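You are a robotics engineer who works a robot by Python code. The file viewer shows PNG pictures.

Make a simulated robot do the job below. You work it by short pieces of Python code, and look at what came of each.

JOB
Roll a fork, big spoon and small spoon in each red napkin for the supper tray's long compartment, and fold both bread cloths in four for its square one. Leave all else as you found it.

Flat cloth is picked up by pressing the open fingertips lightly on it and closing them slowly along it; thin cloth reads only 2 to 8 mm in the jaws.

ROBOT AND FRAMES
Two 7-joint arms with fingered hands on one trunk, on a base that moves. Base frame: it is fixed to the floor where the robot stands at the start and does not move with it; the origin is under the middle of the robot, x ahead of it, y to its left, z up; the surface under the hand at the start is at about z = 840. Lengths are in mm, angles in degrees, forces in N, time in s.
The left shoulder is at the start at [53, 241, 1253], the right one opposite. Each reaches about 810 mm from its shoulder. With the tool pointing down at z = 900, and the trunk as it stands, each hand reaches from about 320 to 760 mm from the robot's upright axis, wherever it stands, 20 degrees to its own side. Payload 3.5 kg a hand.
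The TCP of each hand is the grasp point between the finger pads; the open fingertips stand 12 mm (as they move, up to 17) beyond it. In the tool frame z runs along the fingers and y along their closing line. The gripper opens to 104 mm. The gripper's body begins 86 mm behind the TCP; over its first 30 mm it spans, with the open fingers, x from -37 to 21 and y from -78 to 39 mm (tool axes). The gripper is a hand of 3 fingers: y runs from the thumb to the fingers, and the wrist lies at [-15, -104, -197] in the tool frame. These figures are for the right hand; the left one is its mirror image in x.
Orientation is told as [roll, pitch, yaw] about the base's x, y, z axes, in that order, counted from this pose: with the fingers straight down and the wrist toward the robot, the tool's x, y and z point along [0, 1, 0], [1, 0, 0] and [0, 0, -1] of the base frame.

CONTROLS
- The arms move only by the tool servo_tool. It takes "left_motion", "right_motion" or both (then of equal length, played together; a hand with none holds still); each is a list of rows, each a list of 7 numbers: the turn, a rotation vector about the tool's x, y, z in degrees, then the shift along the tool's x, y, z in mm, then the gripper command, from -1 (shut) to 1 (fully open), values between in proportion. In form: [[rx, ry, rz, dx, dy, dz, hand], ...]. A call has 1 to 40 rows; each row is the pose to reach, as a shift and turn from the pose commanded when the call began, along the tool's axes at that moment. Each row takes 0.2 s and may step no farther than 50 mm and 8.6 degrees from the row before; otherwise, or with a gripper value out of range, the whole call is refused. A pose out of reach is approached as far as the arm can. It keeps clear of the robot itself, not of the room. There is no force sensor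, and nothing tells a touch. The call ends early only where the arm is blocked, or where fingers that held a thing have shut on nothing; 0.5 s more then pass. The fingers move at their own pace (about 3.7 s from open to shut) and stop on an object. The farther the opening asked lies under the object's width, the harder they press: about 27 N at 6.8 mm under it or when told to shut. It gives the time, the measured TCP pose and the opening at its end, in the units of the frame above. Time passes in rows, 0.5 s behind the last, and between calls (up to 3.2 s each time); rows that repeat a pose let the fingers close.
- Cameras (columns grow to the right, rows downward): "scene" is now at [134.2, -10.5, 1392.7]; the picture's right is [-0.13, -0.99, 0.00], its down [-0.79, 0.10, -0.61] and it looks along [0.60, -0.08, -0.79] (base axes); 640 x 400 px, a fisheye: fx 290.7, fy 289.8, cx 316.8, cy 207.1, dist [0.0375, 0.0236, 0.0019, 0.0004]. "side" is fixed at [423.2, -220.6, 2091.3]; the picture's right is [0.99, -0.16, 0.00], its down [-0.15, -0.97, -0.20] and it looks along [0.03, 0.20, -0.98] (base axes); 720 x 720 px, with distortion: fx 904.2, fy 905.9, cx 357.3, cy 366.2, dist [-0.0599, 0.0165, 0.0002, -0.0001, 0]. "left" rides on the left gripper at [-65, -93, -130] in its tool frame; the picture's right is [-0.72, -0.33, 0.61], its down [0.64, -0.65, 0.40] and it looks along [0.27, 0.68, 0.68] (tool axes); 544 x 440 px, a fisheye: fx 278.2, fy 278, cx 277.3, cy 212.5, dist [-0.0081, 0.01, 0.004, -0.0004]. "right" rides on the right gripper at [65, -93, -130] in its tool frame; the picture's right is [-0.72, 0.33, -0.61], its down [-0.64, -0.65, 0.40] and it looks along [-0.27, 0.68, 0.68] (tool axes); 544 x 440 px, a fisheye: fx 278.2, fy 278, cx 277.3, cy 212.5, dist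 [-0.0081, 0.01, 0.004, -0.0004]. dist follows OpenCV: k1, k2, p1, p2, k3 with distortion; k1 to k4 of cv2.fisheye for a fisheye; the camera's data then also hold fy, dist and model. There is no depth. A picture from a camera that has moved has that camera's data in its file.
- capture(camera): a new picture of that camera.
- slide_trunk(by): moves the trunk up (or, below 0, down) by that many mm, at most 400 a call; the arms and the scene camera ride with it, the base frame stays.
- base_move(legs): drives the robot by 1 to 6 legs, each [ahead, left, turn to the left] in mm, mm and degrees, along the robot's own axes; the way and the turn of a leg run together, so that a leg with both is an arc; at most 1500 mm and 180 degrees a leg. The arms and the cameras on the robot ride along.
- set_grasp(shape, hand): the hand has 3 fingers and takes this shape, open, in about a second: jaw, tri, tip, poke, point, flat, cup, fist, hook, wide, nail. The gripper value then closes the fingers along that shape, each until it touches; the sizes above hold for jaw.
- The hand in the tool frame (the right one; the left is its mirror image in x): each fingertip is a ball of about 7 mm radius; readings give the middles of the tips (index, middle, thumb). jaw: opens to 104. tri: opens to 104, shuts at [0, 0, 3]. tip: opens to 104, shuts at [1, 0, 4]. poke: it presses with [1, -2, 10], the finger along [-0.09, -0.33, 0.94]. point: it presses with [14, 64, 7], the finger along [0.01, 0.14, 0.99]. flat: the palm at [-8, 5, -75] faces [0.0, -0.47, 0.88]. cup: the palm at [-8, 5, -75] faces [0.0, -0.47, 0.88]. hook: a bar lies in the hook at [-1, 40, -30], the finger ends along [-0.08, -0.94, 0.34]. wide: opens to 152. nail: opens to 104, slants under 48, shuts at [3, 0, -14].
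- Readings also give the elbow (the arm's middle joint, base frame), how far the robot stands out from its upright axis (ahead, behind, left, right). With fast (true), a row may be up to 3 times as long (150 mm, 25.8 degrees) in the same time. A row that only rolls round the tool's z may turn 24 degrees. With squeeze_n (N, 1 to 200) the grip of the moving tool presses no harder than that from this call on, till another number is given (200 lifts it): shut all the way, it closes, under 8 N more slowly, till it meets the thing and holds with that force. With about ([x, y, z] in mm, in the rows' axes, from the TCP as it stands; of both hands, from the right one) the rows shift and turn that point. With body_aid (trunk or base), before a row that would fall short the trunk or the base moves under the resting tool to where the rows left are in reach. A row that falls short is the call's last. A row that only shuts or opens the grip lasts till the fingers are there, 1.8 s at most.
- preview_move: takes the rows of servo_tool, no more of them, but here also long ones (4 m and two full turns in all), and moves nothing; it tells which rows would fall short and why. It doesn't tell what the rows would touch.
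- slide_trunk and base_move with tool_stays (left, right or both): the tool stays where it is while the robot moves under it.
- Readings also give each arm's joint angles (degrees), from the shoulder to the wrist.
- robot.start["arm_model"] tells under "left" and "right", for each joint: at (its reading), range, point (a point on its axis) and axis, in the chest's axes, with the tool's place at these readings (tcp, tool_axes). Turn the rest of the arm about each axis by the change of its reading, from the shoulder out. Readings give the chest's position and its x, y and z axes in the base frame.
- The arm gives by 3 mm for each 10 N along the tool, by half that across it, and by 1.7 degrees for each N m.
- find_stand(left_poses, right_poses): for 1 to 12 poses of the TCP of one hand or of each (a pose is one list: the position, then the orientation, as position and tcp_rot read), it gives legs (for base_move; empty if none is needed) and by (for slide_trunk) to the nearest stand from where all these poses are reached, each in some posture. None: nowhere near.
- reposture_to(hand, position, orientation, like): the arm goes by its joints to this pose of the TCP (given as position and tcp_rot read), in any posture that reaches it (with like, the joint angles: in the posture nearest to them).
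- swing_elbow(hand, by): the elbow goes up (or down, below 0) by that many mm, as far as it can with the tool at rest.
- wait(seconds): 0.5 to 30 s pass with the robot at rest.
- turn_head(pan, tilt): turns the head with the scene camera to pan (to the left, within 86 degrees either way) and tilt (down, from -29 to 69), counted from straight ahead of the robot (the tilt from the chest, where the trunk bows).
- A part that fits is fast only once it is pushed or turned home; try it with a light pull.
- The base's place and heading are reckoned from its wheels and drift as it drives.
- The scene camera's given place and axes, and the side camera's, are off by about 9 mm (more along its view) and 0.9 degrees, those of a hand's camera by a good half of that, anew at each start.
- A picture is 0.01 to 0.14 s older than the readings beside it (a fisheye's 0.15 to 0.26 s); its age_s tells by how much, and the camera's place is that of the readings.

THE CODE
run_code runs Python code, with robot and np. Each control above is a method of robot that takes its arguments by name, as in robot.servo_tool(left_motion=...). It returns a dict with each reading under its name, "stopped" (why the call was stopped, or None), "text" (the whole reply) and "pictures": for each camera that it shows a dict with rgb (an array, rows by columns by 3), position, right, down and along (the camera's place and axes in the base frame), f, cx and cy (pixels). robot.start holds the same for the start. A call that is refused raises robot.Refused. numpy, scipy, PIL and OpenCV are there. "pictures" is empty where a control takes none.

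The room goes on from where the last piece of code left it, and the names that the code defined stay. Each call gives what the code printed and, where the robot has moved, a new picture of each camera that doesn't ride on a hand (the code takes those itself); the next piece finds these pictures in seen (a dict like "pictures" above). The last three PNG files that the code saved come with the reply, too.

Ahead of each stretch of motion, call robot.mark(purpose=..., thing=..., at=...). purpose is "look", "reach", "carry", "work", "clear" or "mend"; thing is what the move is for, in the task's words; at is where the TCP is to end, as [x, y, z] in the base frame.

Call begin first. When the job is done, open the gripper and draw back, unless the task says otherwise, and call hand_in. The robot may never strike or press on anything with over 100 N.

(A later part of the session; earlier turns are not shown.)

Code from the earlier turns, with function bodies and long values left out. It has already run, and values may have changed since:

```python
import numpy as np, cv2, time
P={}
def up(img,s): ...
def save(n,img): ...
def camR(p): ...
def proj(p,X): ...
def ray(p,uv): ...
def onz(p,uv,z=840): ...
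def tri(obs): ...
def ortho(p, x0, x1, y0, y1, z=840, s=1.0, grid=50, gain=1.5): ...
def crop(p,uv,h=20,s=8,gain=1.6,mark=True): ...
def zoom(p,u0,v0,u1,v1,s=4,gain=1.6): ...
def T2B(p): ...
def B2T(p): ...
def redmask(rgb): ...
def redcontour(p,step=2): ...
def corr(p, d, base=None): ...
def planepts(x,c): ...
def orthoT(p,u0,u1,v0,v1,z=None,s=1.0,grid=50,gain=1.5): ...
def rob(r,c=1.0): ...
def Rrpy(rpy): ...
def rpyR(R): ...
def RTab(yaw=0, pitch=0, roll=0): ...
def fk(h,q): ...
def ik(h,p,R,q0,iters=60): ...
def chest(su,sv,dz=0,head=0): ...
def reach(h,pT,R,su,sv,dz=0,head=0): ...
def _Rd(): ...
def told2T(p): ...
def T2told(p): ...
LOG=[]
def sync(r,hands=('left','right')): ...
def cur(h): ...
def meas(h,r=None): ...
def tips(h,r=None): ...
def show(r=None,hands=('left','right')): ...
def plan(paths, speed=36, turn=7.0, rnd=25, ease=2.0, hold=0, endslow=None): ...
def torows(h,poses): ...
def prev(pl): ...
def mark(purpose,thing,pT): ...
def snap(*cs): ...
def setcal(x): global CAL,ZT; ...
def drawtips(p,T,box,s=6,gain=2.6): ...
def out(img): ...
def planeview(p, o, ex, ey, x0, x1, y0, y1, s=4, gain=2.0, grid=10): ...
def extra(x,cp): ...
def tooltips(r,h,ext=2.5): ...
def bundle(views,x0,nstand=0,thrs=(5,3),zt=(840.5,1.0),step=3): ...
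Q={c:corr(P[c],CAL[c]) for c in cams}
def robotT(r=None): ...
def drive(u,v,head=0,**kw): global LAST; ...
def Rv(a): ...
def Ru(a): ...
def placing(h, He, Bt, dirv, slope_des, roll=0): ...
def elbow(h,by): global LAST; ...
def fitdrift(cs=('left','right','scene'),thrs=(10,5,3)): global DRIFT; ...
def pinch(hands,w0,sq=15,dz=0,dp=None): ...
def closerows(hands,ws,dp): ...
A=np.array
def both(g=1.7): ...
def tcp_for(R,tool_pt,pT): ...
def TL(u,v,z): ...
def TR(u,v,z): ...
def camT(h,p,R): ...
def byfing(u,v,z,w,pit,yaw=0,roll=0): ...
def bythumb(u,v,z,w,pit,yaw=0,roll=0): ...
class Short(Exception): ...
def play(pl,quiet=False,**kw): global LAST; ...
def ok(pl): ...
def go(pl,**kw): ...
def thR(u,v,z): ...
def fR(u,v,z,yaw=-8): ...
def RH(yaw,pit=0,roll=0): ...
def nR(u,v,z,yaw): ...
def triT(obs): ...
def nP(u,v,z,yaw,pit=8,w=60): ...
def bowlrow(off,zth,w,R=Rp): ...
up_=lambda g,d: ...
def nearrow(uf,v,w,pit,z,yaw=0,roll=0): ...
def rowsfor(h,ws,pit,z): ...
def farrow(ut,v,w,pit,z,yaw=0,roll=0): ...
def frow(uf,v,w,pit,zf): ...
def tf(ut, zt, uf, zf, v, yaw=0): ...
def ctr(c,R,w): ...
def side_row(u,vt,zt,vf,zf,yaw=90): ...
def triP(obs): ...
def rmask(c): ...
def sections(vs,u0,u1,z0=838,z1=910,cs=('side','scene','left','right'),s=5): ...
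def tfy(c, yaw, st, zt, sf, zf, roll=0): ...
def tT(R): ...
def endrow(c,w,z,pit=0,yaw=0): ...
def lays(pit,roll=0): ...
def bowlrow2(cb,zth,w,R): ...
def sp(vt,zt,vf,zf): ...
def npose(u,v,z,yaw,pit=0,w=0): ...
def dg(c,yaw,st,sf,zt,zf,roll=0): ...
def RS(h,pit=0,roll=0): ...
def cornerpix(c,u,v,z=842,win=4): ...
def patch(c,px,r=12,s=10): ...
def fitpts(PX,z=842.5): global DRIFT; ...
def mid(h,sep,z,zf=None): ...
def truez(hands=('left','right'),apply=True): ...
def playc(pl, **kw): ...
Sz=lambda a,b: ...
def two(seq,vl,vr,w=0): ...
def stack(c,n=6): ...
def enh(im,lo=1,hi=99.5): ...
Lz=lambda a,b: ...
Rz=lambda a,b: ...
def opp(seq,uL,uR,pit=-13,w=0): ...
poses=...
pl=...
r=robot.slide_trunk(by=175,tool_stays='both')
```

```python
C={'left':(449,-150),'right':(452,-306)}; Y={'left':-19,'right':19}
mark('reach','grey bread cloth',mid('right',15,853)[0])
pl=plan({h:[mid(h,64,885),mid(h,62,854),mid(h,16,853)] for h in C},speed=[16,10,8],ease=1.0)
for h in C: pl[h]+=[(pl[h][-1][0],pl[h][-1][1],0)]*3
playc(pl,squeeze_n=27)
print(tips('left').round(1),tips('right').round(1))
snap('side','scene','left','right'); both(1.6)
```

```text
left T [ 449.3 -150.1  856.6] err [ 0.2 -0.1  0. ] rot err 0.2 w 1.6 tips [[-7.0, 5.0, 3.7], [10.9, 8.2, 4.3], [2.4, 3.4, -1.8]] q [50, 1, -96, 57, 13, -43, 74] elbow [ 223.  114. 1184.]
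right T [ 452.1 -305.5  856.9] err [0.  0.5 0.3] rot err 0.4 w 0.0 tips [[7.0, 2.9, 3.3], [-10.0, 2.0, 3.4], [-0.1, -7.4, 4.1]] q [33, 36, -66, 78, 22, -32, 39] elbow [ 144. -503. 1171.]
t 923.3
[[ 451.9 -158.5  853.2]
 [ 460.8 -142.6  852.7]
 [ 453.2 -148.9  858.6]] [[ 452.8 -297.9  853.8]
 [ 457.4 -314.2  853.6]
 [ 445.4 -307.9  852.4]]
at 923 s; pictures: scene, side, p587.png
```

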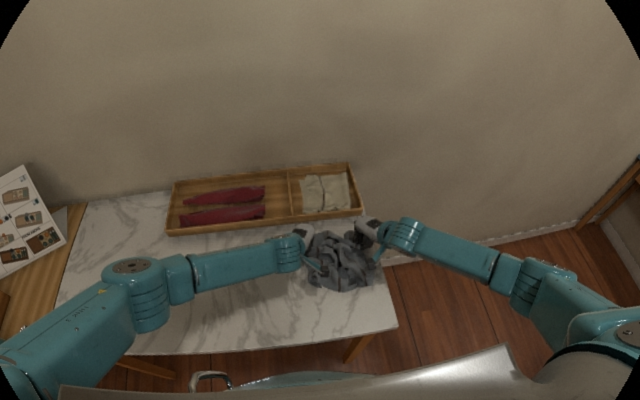

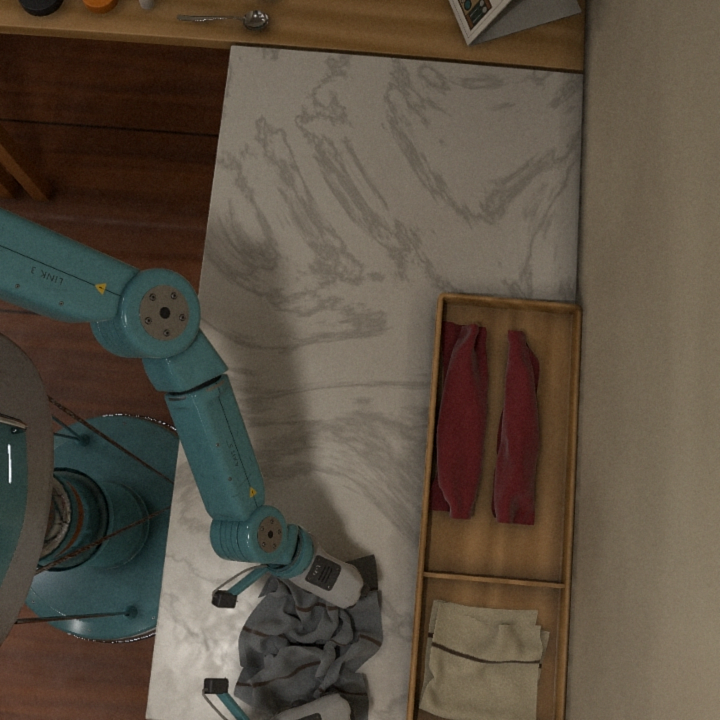

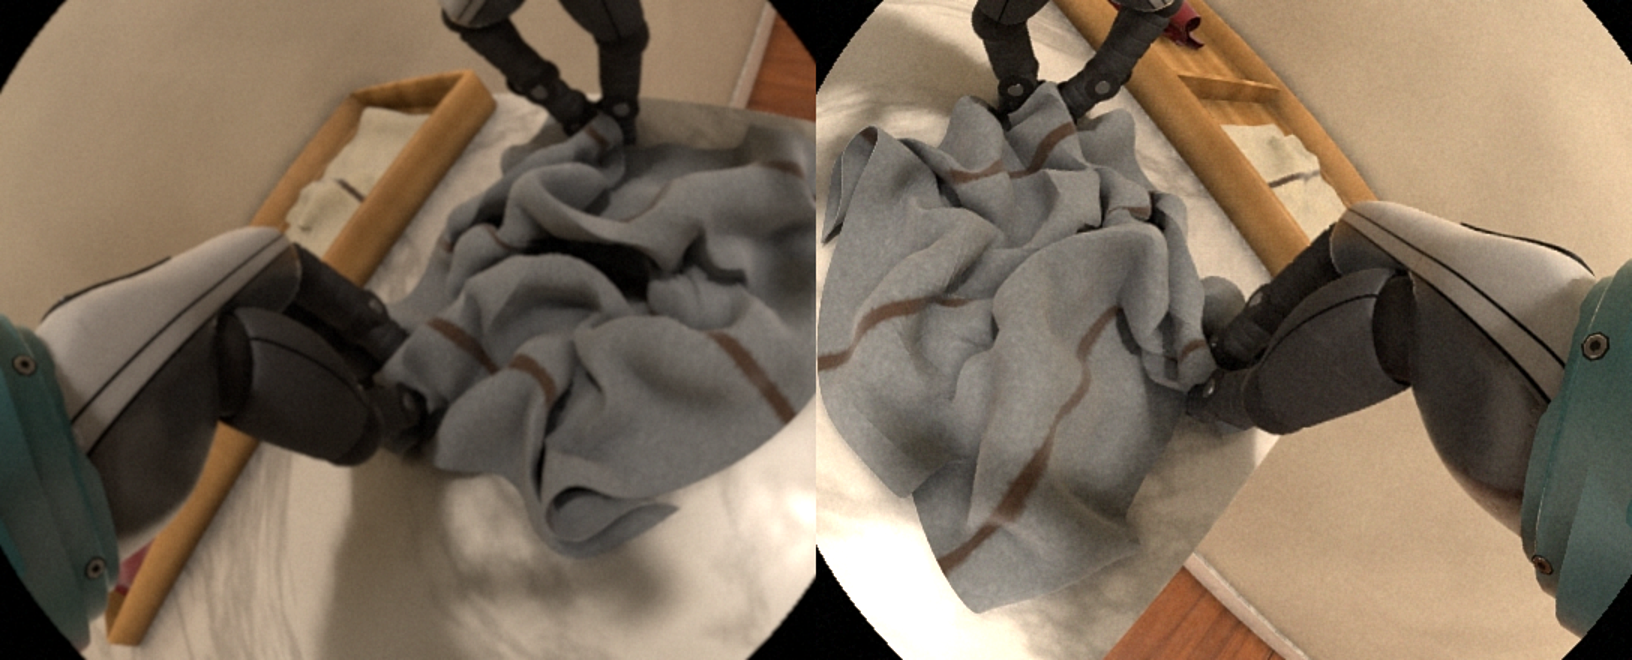

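```python
mark('work','grey bread cloth, spread out',(375,-245,885))
pl=plan({'left':[(A([440,-120,882.]),RTab(-15),0),(A([375,0,888.]),RTab(0),0)],'right':[(A([442,-303,882.]),RTab(15),0),(A([375,-243,888.]),RTab(0),0)]},speed=[12,18],ease=2); go(pl,squeeze_n=27)
snap('side','scene','left','right'); both(1.6)
out(enh(orthoT(Q['side'],190,560,-350,100,s=2.4,z=843,grid=20)))
```

```text
13 rows: every row is in reach
left T [373.9  -2.7 888.8] err [-1.1 -2.7  0.8] rot err 0.6 w 1.6 tips [[-7.4, 4.3, 1.4], [10.1, 9.4, 4.7], [2.7, 3.7, -1.8]] q [47, 30, -94, 99, 7, -68, 91] elbow [ 191.  263. 1189.]
right T [ 374.9 -241.1  888.7] err [-0.1  1.9  0.7] rot err 0.3 w 0.0 tips [[7.0, 2.9, 3.3], [-10.0, 2.0, 3.4], [-1.1, -6.8, 4.2]] q [22, 31, -61, 101, 0, -66, 66] elbow [ 106. -479. 1136.]
t 926.4
at 927 s; pictures: scene, side, p588.png, p589.png
```

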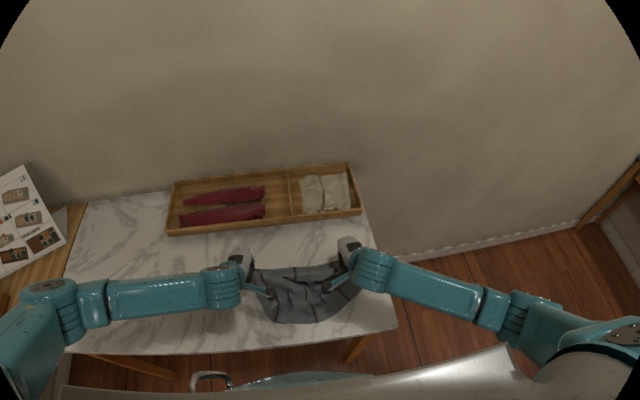

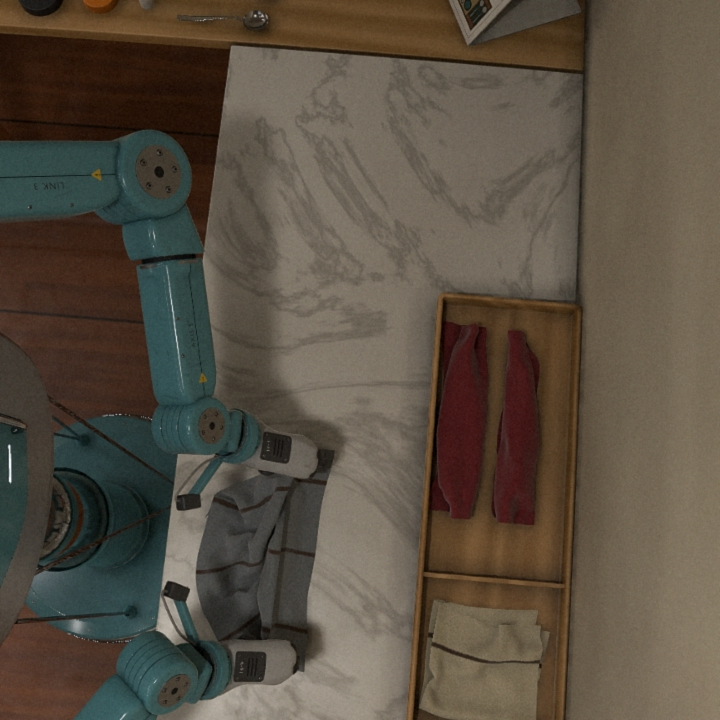

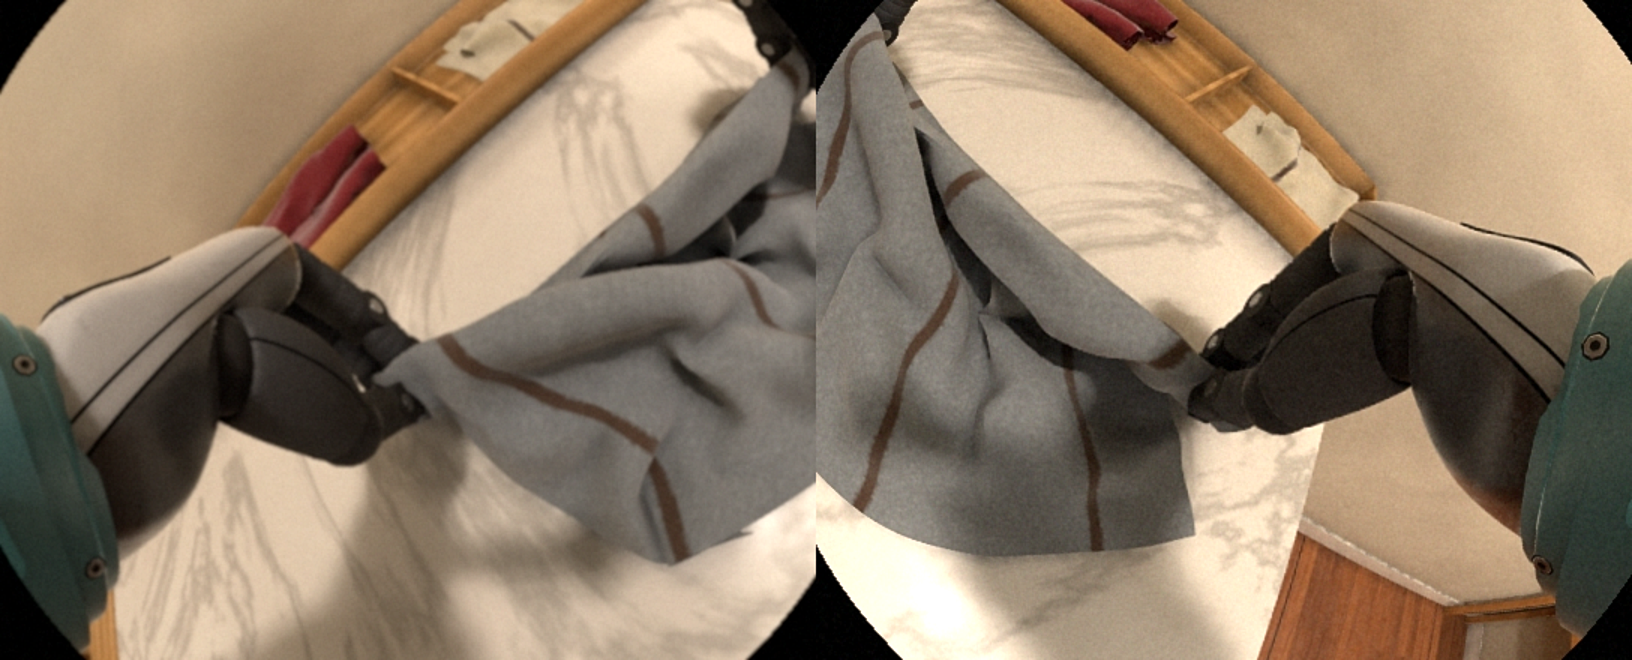

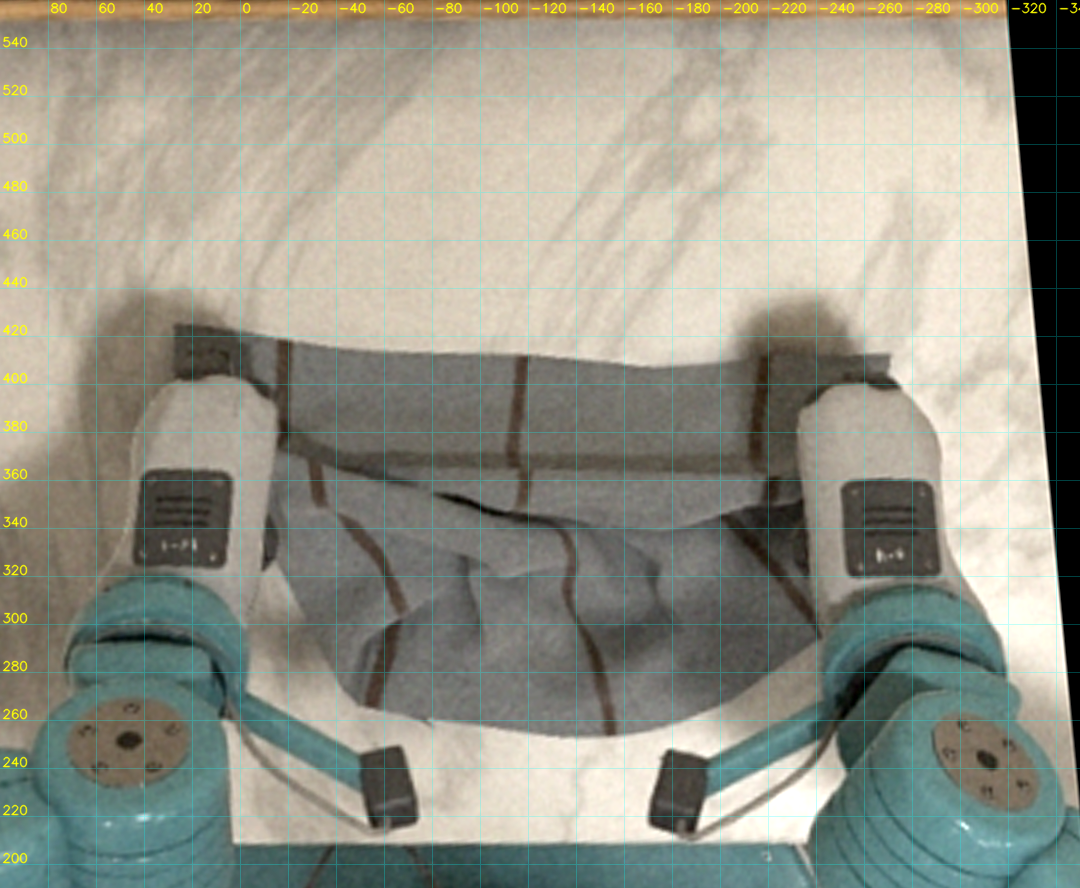

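```python
pl=plan({'left':[(A([352,-3,858.]),RTab(0),0)],'right':[(A([352,-240,858.]),RTab(0),0)]},speed=11,ease=1.5); go(pl,squeeze_n=27)
mark('reach','grey bread cloth, far corners',(390,-254,885))
pl=plan({'left':[(A([358,-3,861.]),RTab(0),28),(A([362,0,892.]),RTab(0),40),(A([392,12,895.]),RTab(0),44)],
         'right':[(A([358,-240,861.]),RTab(0),28),(A([362,-243,892.]),RTab(0),40),(A([390,-254,895.]),RTab(0),44)]},speed=[6,12,14],ease=1.2); go(pl)
for c in ('side','left','right','scene'): stack(c,3)
both(1.6)
out(enh(orthoT(Q['side'],190,560,-350,100,s=2.4,z=843,grid=20)))
out(np.concatenate([enh(orthoT(Q['left'],240,480,-120,80,s=3.4,z=843,grid=20)),enh(orthoT(Q['right'],240,480,-320,-120,s=3.4,z=843,grid=20))],1))
```

```text
5 rows: every row is in reach
left T [351.4  -3.9 857.7] err [-0.6 -0.9 -0.3] rot err 0.1 w 1.6 tips [[-7.4, 4.3, 1.4], [10.1, 9.4, 4.7], [2.7, 3.7, -1.8]] q [43, 29, -96, 96, 2, -67, 95] elbow [ 182.  256. 1175.]
right T [ 352.2 -239.2  858.8] err [0.2 0.8 0.8] rot err 0.2 w 0.0 tips [[6.1, 1.9, 4.5], [-10.0, 2.0, 3.4], [-1.1, -6.8, 4.2]] q [18, 30, -62, 98, -6, -63, 68] elbow [  89. -474. 1127.]
t 928.3
12 rows: every row is in reach
left T [391.8  11.6 895.2] err [-0.2 -0.4  0.2] rot err 0.1 w 42.8 tips [[-6.1, 29.4, 4.4], [11.4, 28.3, 3.6], [0.9, -30.5, 2.9]] q [48, 32, -92, 98, 9, -66, 88] elbow [ 195.  269. 1198.]
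right T [ 389.9 -253.1  895.6] err [-0.1  0.9  0.6] rot err 0.2 w 43.4 tips [[5.8, 29.4, 3.8], [-10.7, 29.1, 4.1], [-1.1, -30.1, 1.9]] q [24, 32, -60, 100, 3, -65, 64] elbow [ 114. -484. 1142.]
t 931.6
at 932 s; pictures: scene, side, p590.png, p591.png, p592.png
```

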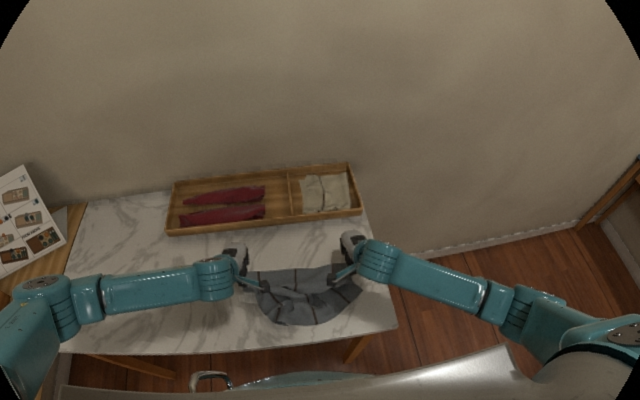

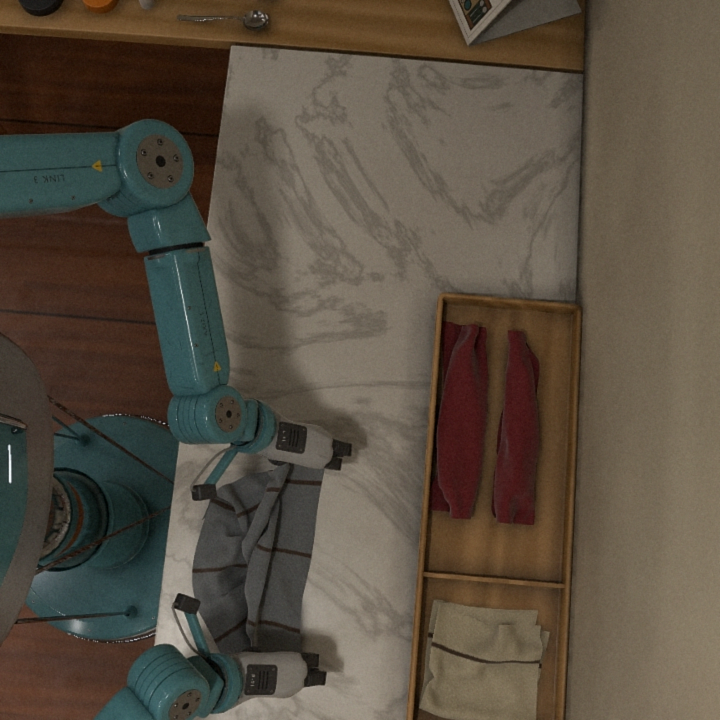

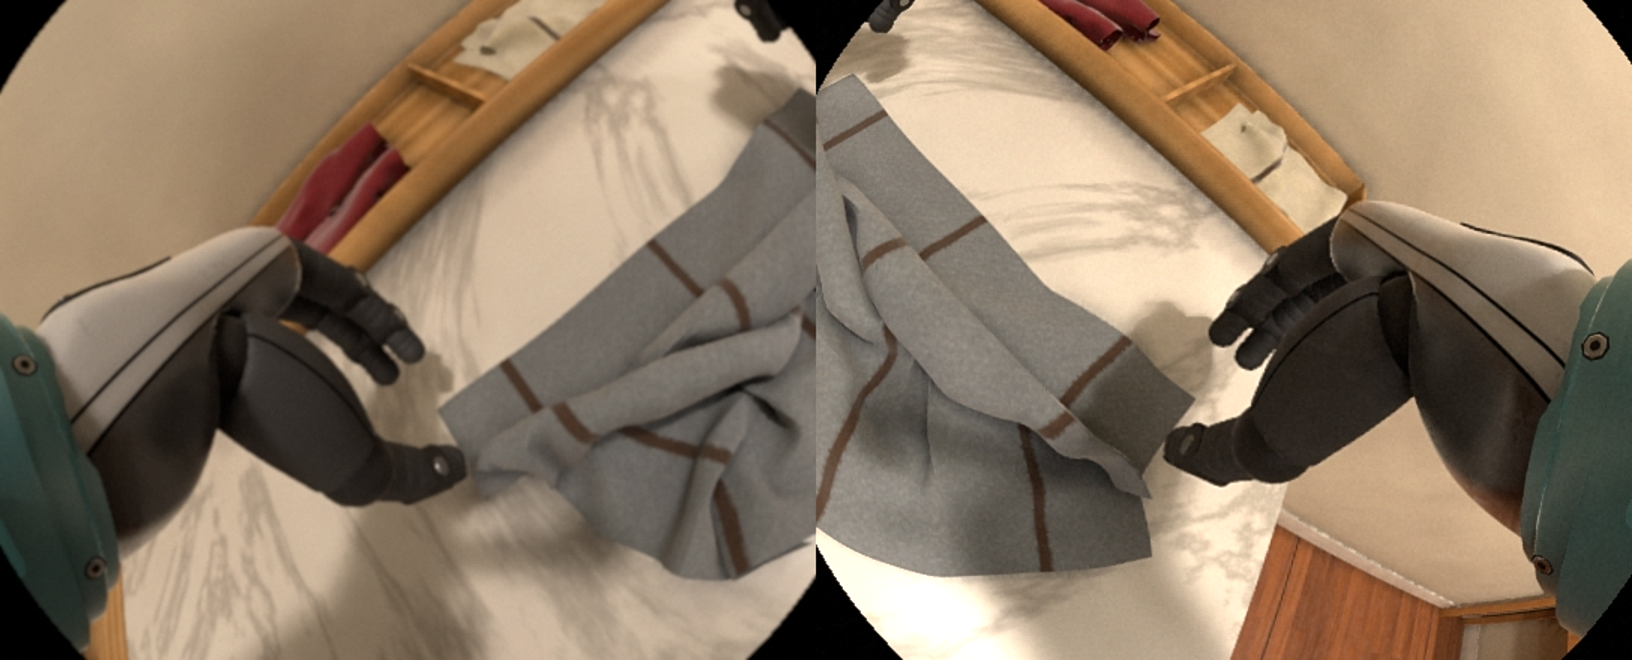

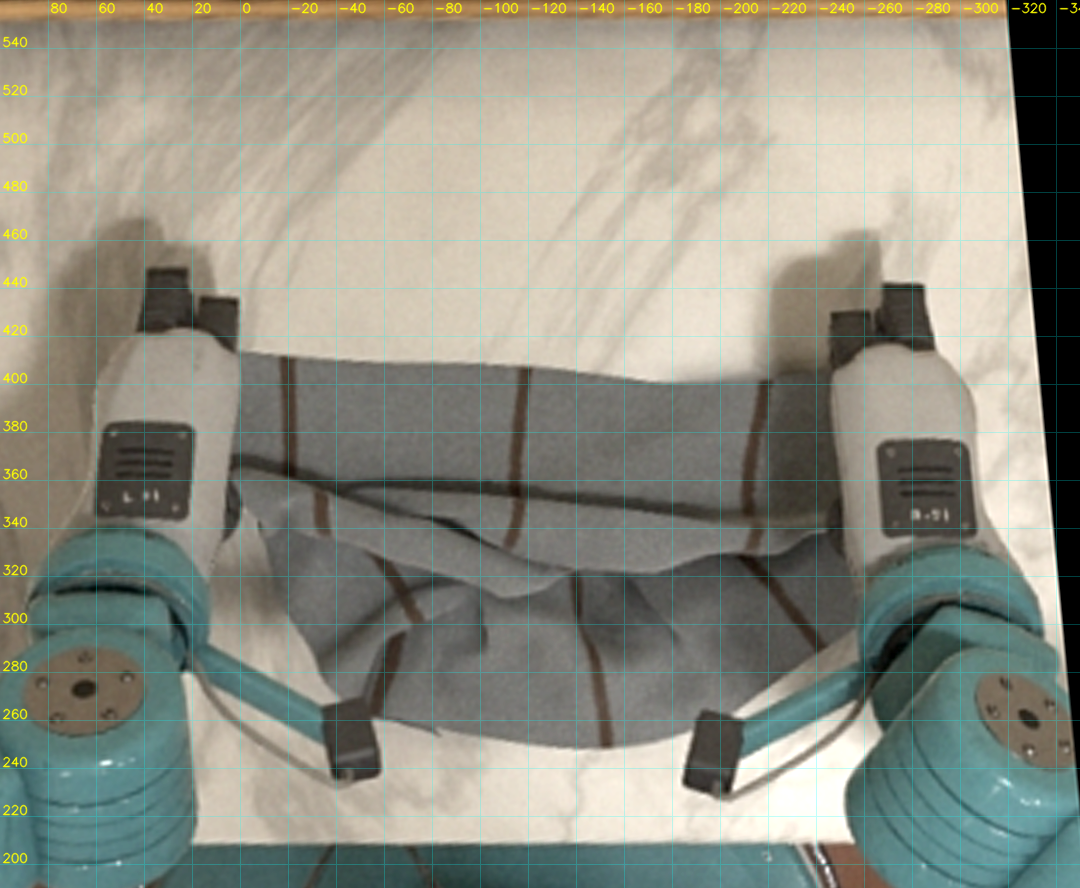

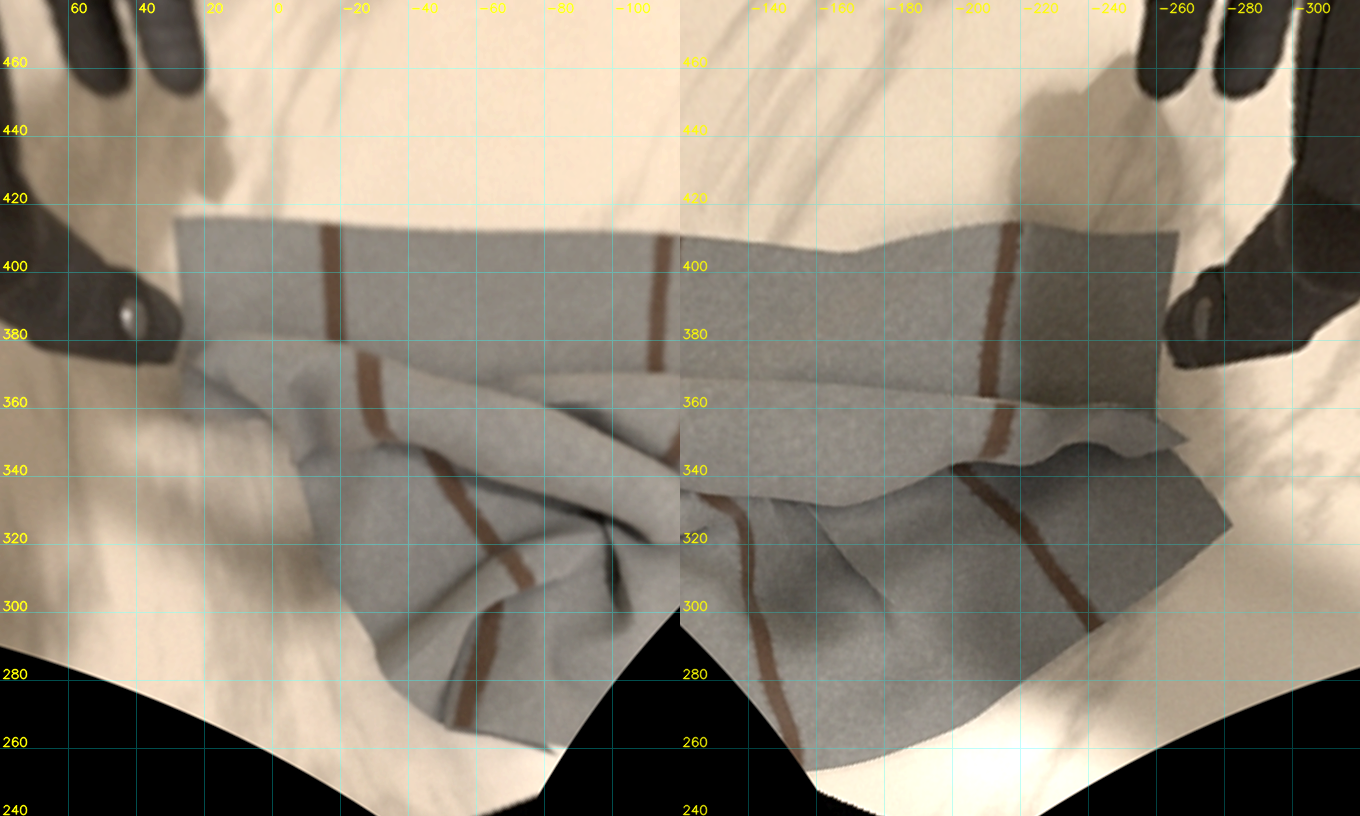

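```python
truez()
vL,vR=12,-251
def cp(h,ut,zt,uf,zf): return tf(ut,zt,uf,zf,vL if h=='left' else vR)
pl=plan({'left':[cp('left',383,870,410,870),cp('left',383,854,410,852),cp('left',383,850,410,846.6)],
         'right':[cp('right',362,870,406,870),cp('right',362,854,406,852),cp('right',362,850,406,846.6)]},speed=[12,8,3.5],ease=0.8)
for k in (1,2,3,4,5,6,6):
    pl['left'].append(cp('left',382,850,410+4.4*k,846.6)); pl['right'].append(cp('right',361,850,406+(0 if k<4 else 3.4*(k-3)),846.6))
mark('work','grey bread cloth, far corners',(410,vR,851))
playc(pl,squeeze_n=27)
print(tips('left').round(1),tips('right').round(1))
snap('side','scene','left','right'); both(1.6)
out(np.concatenate([enh(orthoT(Q['left'],300,480,-80,80,s=4,z=843,grid=20)),enh(orthoT(Q['right'],300,480,-320,-160,s=4,z=843,grid=20))],1))
```

```text
left true-mine [ 0.21 -0.59 -0.29]
right true-mine [ 0.24  0.41 -0.79]
left T [409.5  11.4 854. ] err [-0.1 -0.6  2.2] rot err 0.3 w 42.2 tips [[-6.1, 31.8, 4.0], [11.0, 27.2, 4.0], [-0.6, -25.8, 3.5]] q [47, 27, -93, 84, 12, -58, 87] elbow [ 199.  245. 1187.]
right T [ 388.9 -249.8  853.3] err [-0.2  1.2  1.5] rot err 0.4 w 41.2 tips [[6.3, 30.6, 4.1], [-10.7, 29.1, 4.1], [0.1, -28.4, 3.2]] q [24, 28, -61, 90, 3, -59, 63] elbow [ 114. -466. 1133.]
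t 935.5
[[441.2   5.3 848.7]
 [436.6  22.4 848.9]
 [383.6  10.8 851.5]] [[ 419.3 -243.5  848. ]
 [ 417.8 -260.5  847.9]
 [ 360.4 -249.7  851.3]]
at 936 s; pictures: scene, side, p593.png, p594.png
```

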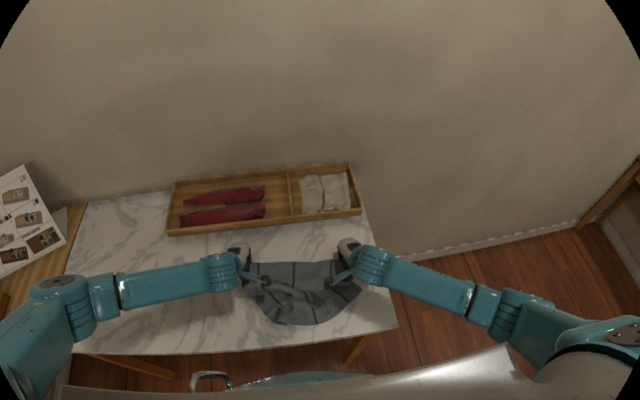

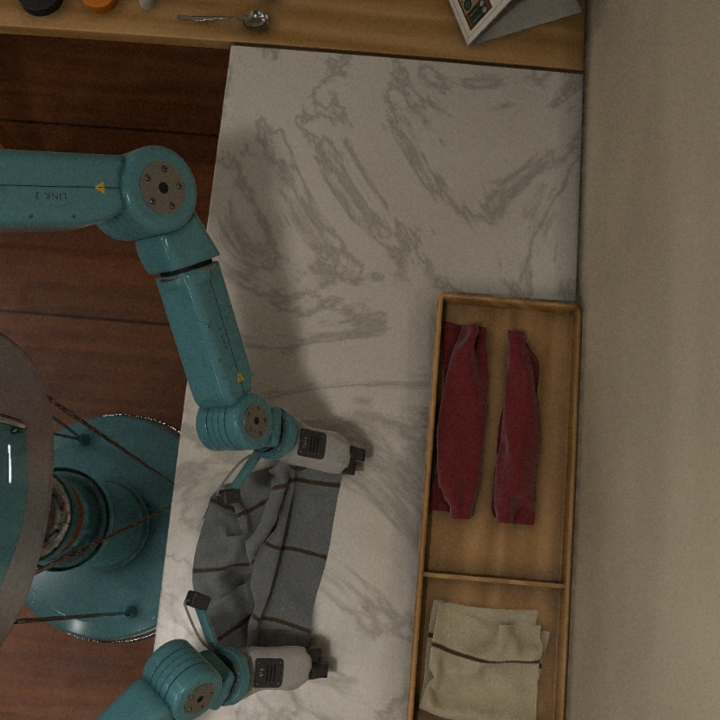

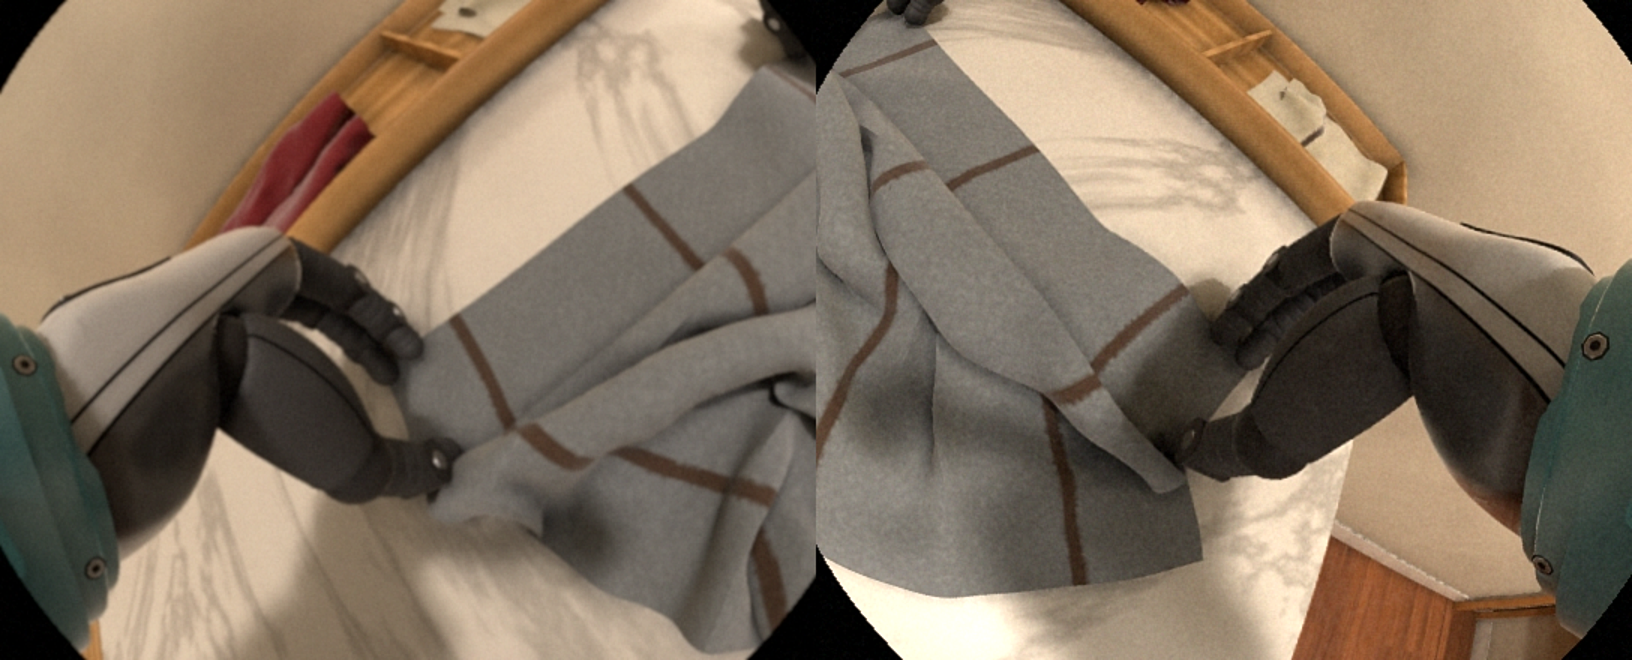

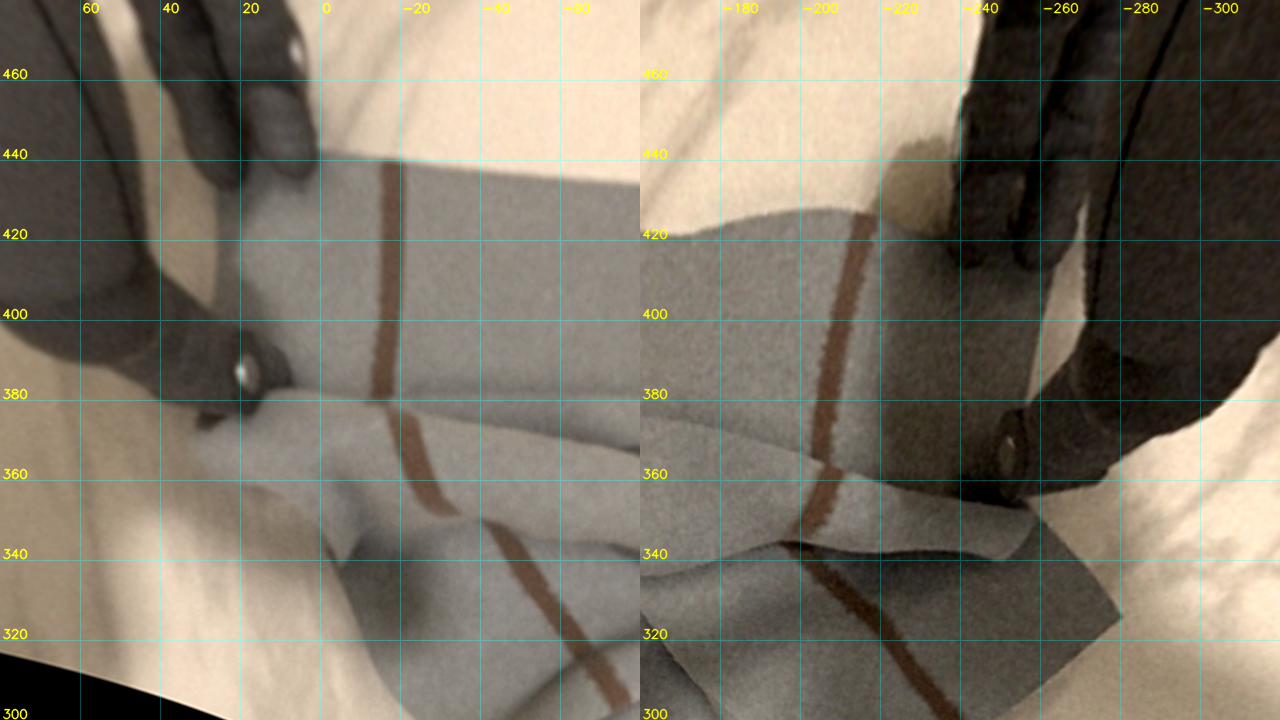

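```python
pl={'left':[],'right':[]}
for k,zt in [(0,849),(0,847.0),(0,847.0)]+[(k,847.0) for k in (1,1,2,2,3,3,4,4,5,5,6,7,8,9)]:
    pl['left'].append(tf(382+3.6*k,zt,436.4,846.6,12,0)); pl['right'].append(tf(361+3.6*k,zt,416.2,846.4,-250.5,-6))
playc(pl,squeeze_n=27)
print(tips('left').round(1),tips('right').round(1))
snap('side','scene','left','right'); both(1.6)
```

```text
left T [425.6  11.7 851.6] err [-0.1 -0.3  1.2] rot err 0.3 w 5.3 tips [[-6.4, 8.2, 4.1], [10.3, 6.7, 2.3], [-0.8, -2.6, 0.0]] q [47, 26, -94, 82, 7, -56, 90] elbow [ 200.  241. 1185.]
right T [ 405.7 -249.3  851.1] err [ 0.6 -0.   0.8] rot err 0.2 w 6.8 tips [[5.7, 5.3, 3.3], [-11.2, 8.0, 1.8], [-1.3, 0.0, -0.5]] q [24, 25, -60, 87, -4, -61, 70] elbow [ 117. -452. 1127.]
t 940.0
[[433.9   5.3 847.7]
 [432.3  22.  849.5]
 [423.   10.9 851.5]] [[ 411.6 -244.2  847.9]
 [ 412.5 -261.3  849.3]
 [ 405.5 -250.6  851.6]]
at 940 s; pictures: scene, side, p595.png
```

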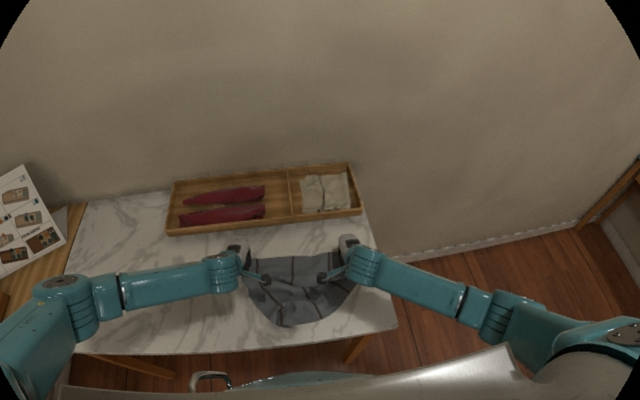

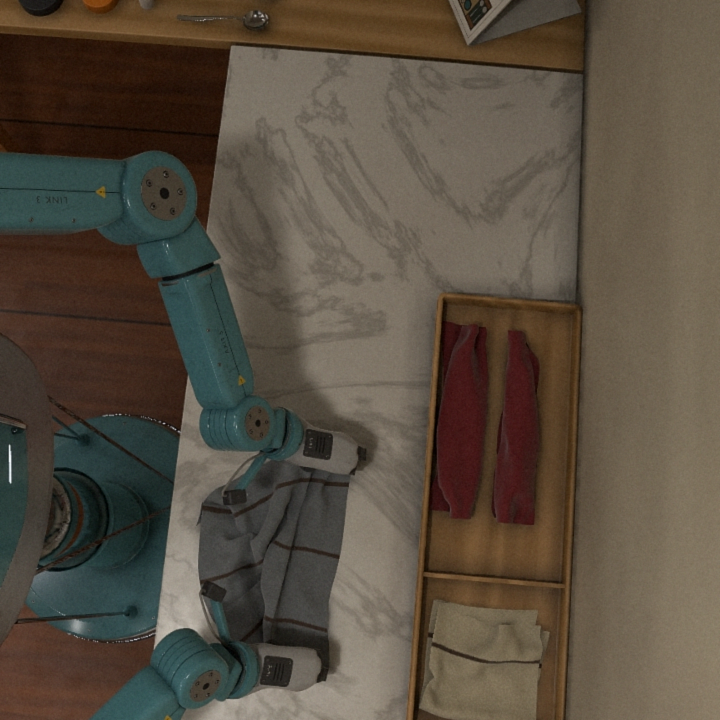

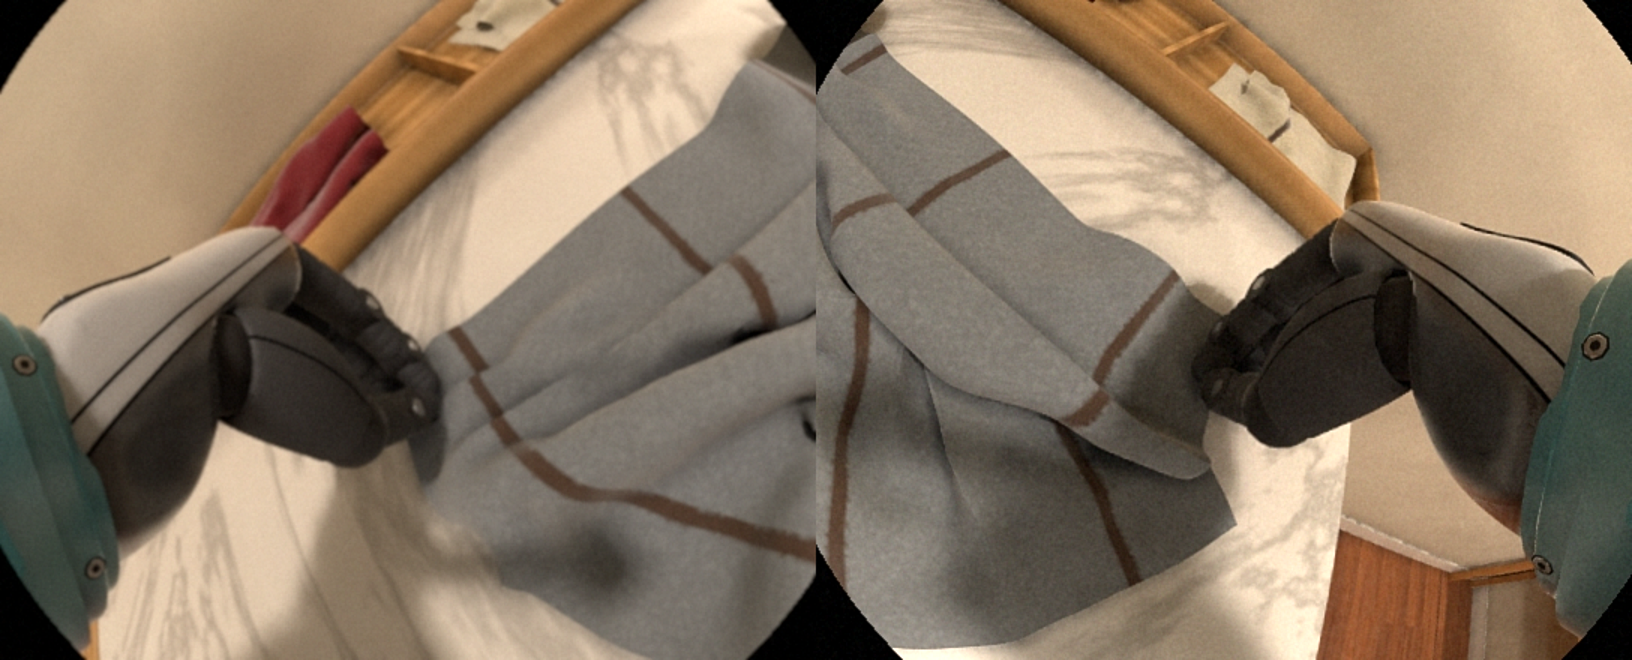

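```python
for c in ('left','right'): stack(c,6)
out(np.concatenate([zoom(P['left'],230,190,360,330,s=6,gain=2.6),zoom(P['right'],190,170,320,310,s=6,gain=2.8)],1))
out(np.concatenate([enh(orthoT(Q['left'],300,480,-80,80,s=4,z=843,grid=20)),enh(orthoT(Q['right'],300,480,-320,-160,s=4,z=843,grid=20))],1))
```

```text
at 941 s; pictures: p596.png, p597.png
```

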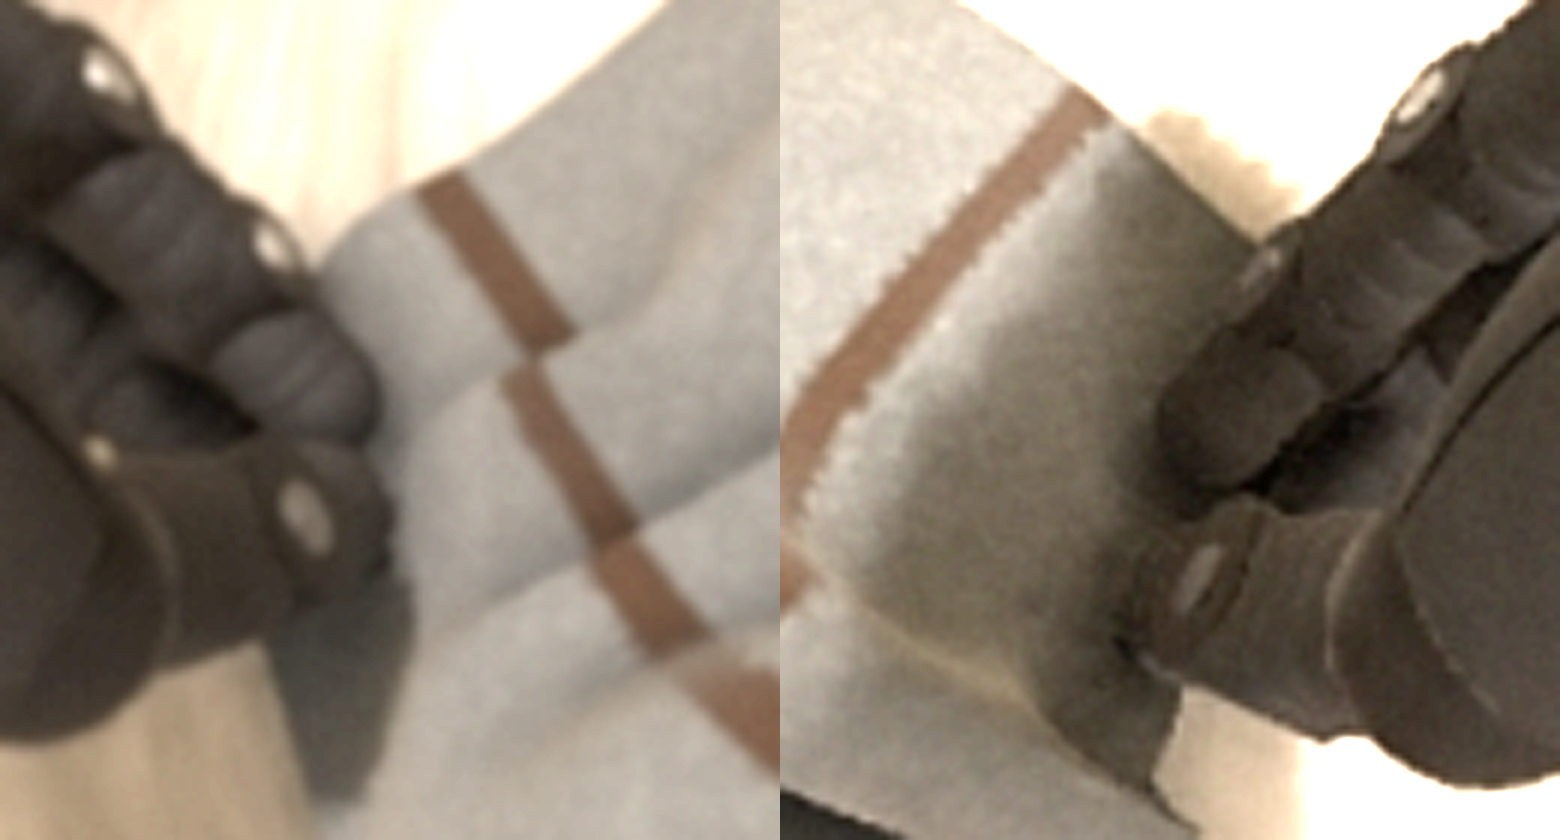

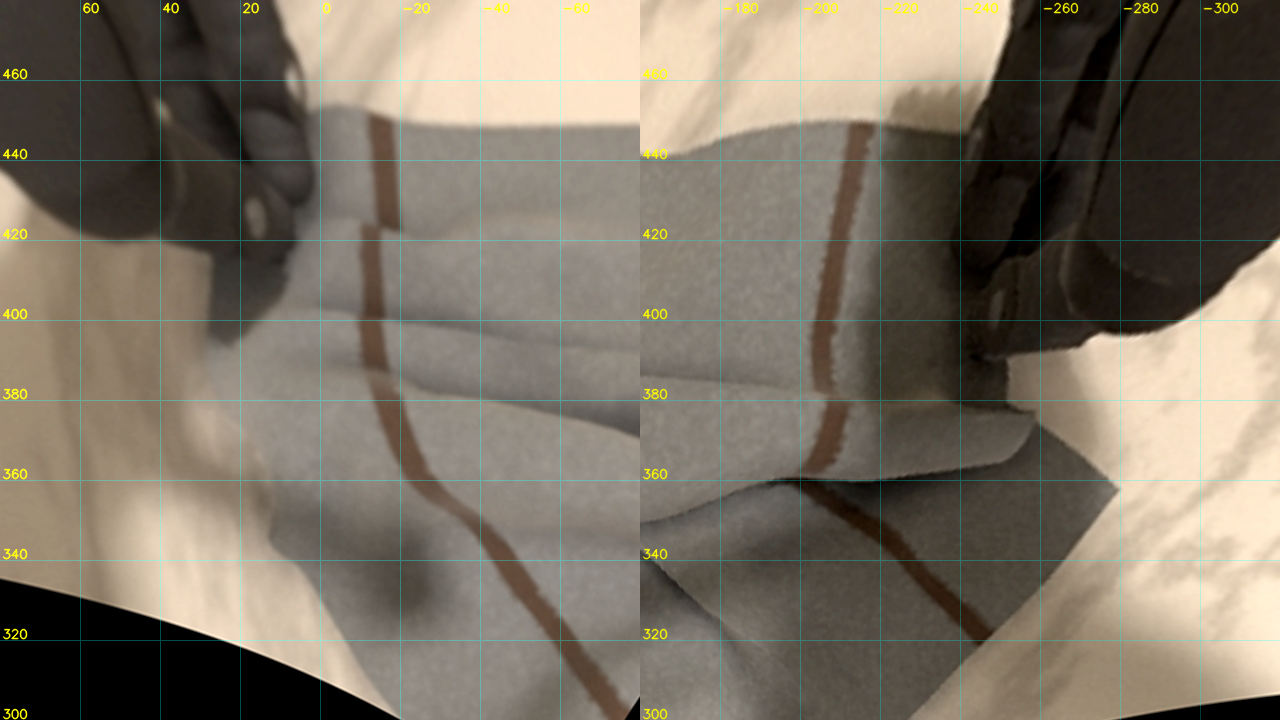

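```python
mark('mend','grey bread cloth, far corners',(430,-243,851))
def cl_(ut,zt,uf,zf): return tf(ut,zt,uf,zf,13,0)
def cr_(ut,zt,uf,zf): return tf(ut,zt,uf,zf,-243,-6)
pl=plan({'left':[cl_(412,858,437,857),cl_(386,866,443,860),cl_(385,854,443,852),cl_(385,849,443,845.9)],
         'right':[cr_(396,857,420,856),cr_(386,862,438,858),cr_(385,854,438,852),cr_(385,850,438,845.7)]},speed=[6,10,6,3.5],ease=0.8)
for k in (1,2,3,3):
    pl['left'].append(cl_(385,849,443+3.1*min(k,2),845.9)); pl['right'].append(cr_(385,850,438+4*k,845.7))
for k,zt in [(0,847.0),(0,847.0)]+[(k,847.0) for k in (1,1,2,2,3,3,4,4,5,5)]:
    pl['left'].append(cl_(385+3.6*k,zt,449,845.8)); pl['right'].append(cr_(385+3.6*k,zt,450,845.6))
playc(pl,squeeze_n=27)
print(tips('left').round(1),tips('right').round(1))
snap('side','scene','left','right'); both(1.6)
out(np.concatenate([enh(orthoT(Q['left'],320,500,-80,80,s=4,z=843,grid=20)),enh(orthoT(Q['right'],320,500,-320,-160,s=4,z=843,grid=20))],1))
```

```text
STOPPED: stopped in row 28 (left hand): the held thing left the tool; the commanded pose is now the measured one
left T [425.8  11.2 853.3] err [-0.5 -1.8  3.4] rot err 0.5 w 32.5 tips [[-5.1, 25.2, 4.4], [11.3, 23.6, 5.8], [-0.2, -23.7, 3.1]] q [48, 26, -94, 81, 10, -55, 88] elbow [ 204.  240. 1188.]
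right T [ 427.2 -239.5  851.8] err [0.3 1.  2. ] rot err 0.2 w 17.7 tips [[5.5, 15.8, 2.4], [-10.6, 15.7, 2.5], [-0.2, -12.9, 1.7]] q [27, 22, -59, 81, -1, -60, 67] elbow [ 133. -433. 1129.]
t 947.3
STOPPED stopped in row 28 (left hand): the held thing left the tool; the commanded pose is now the measured one []
left true-mine [-0.7   0.43 -0.81]
right true-mine [-1.84 -1.77 -1.5 ]
[[451.    6.  848.9]
 [449.4  22.4 847.4]
 [402.1  11.1 850.2]] [[ 443.5 -235.7  849.3]
 [ 441.7 -251.7  849.2]
 [ 414.4 -238.4  850.2]]
at 948 s; pictures: scene, side, p598.png, p599.png
```

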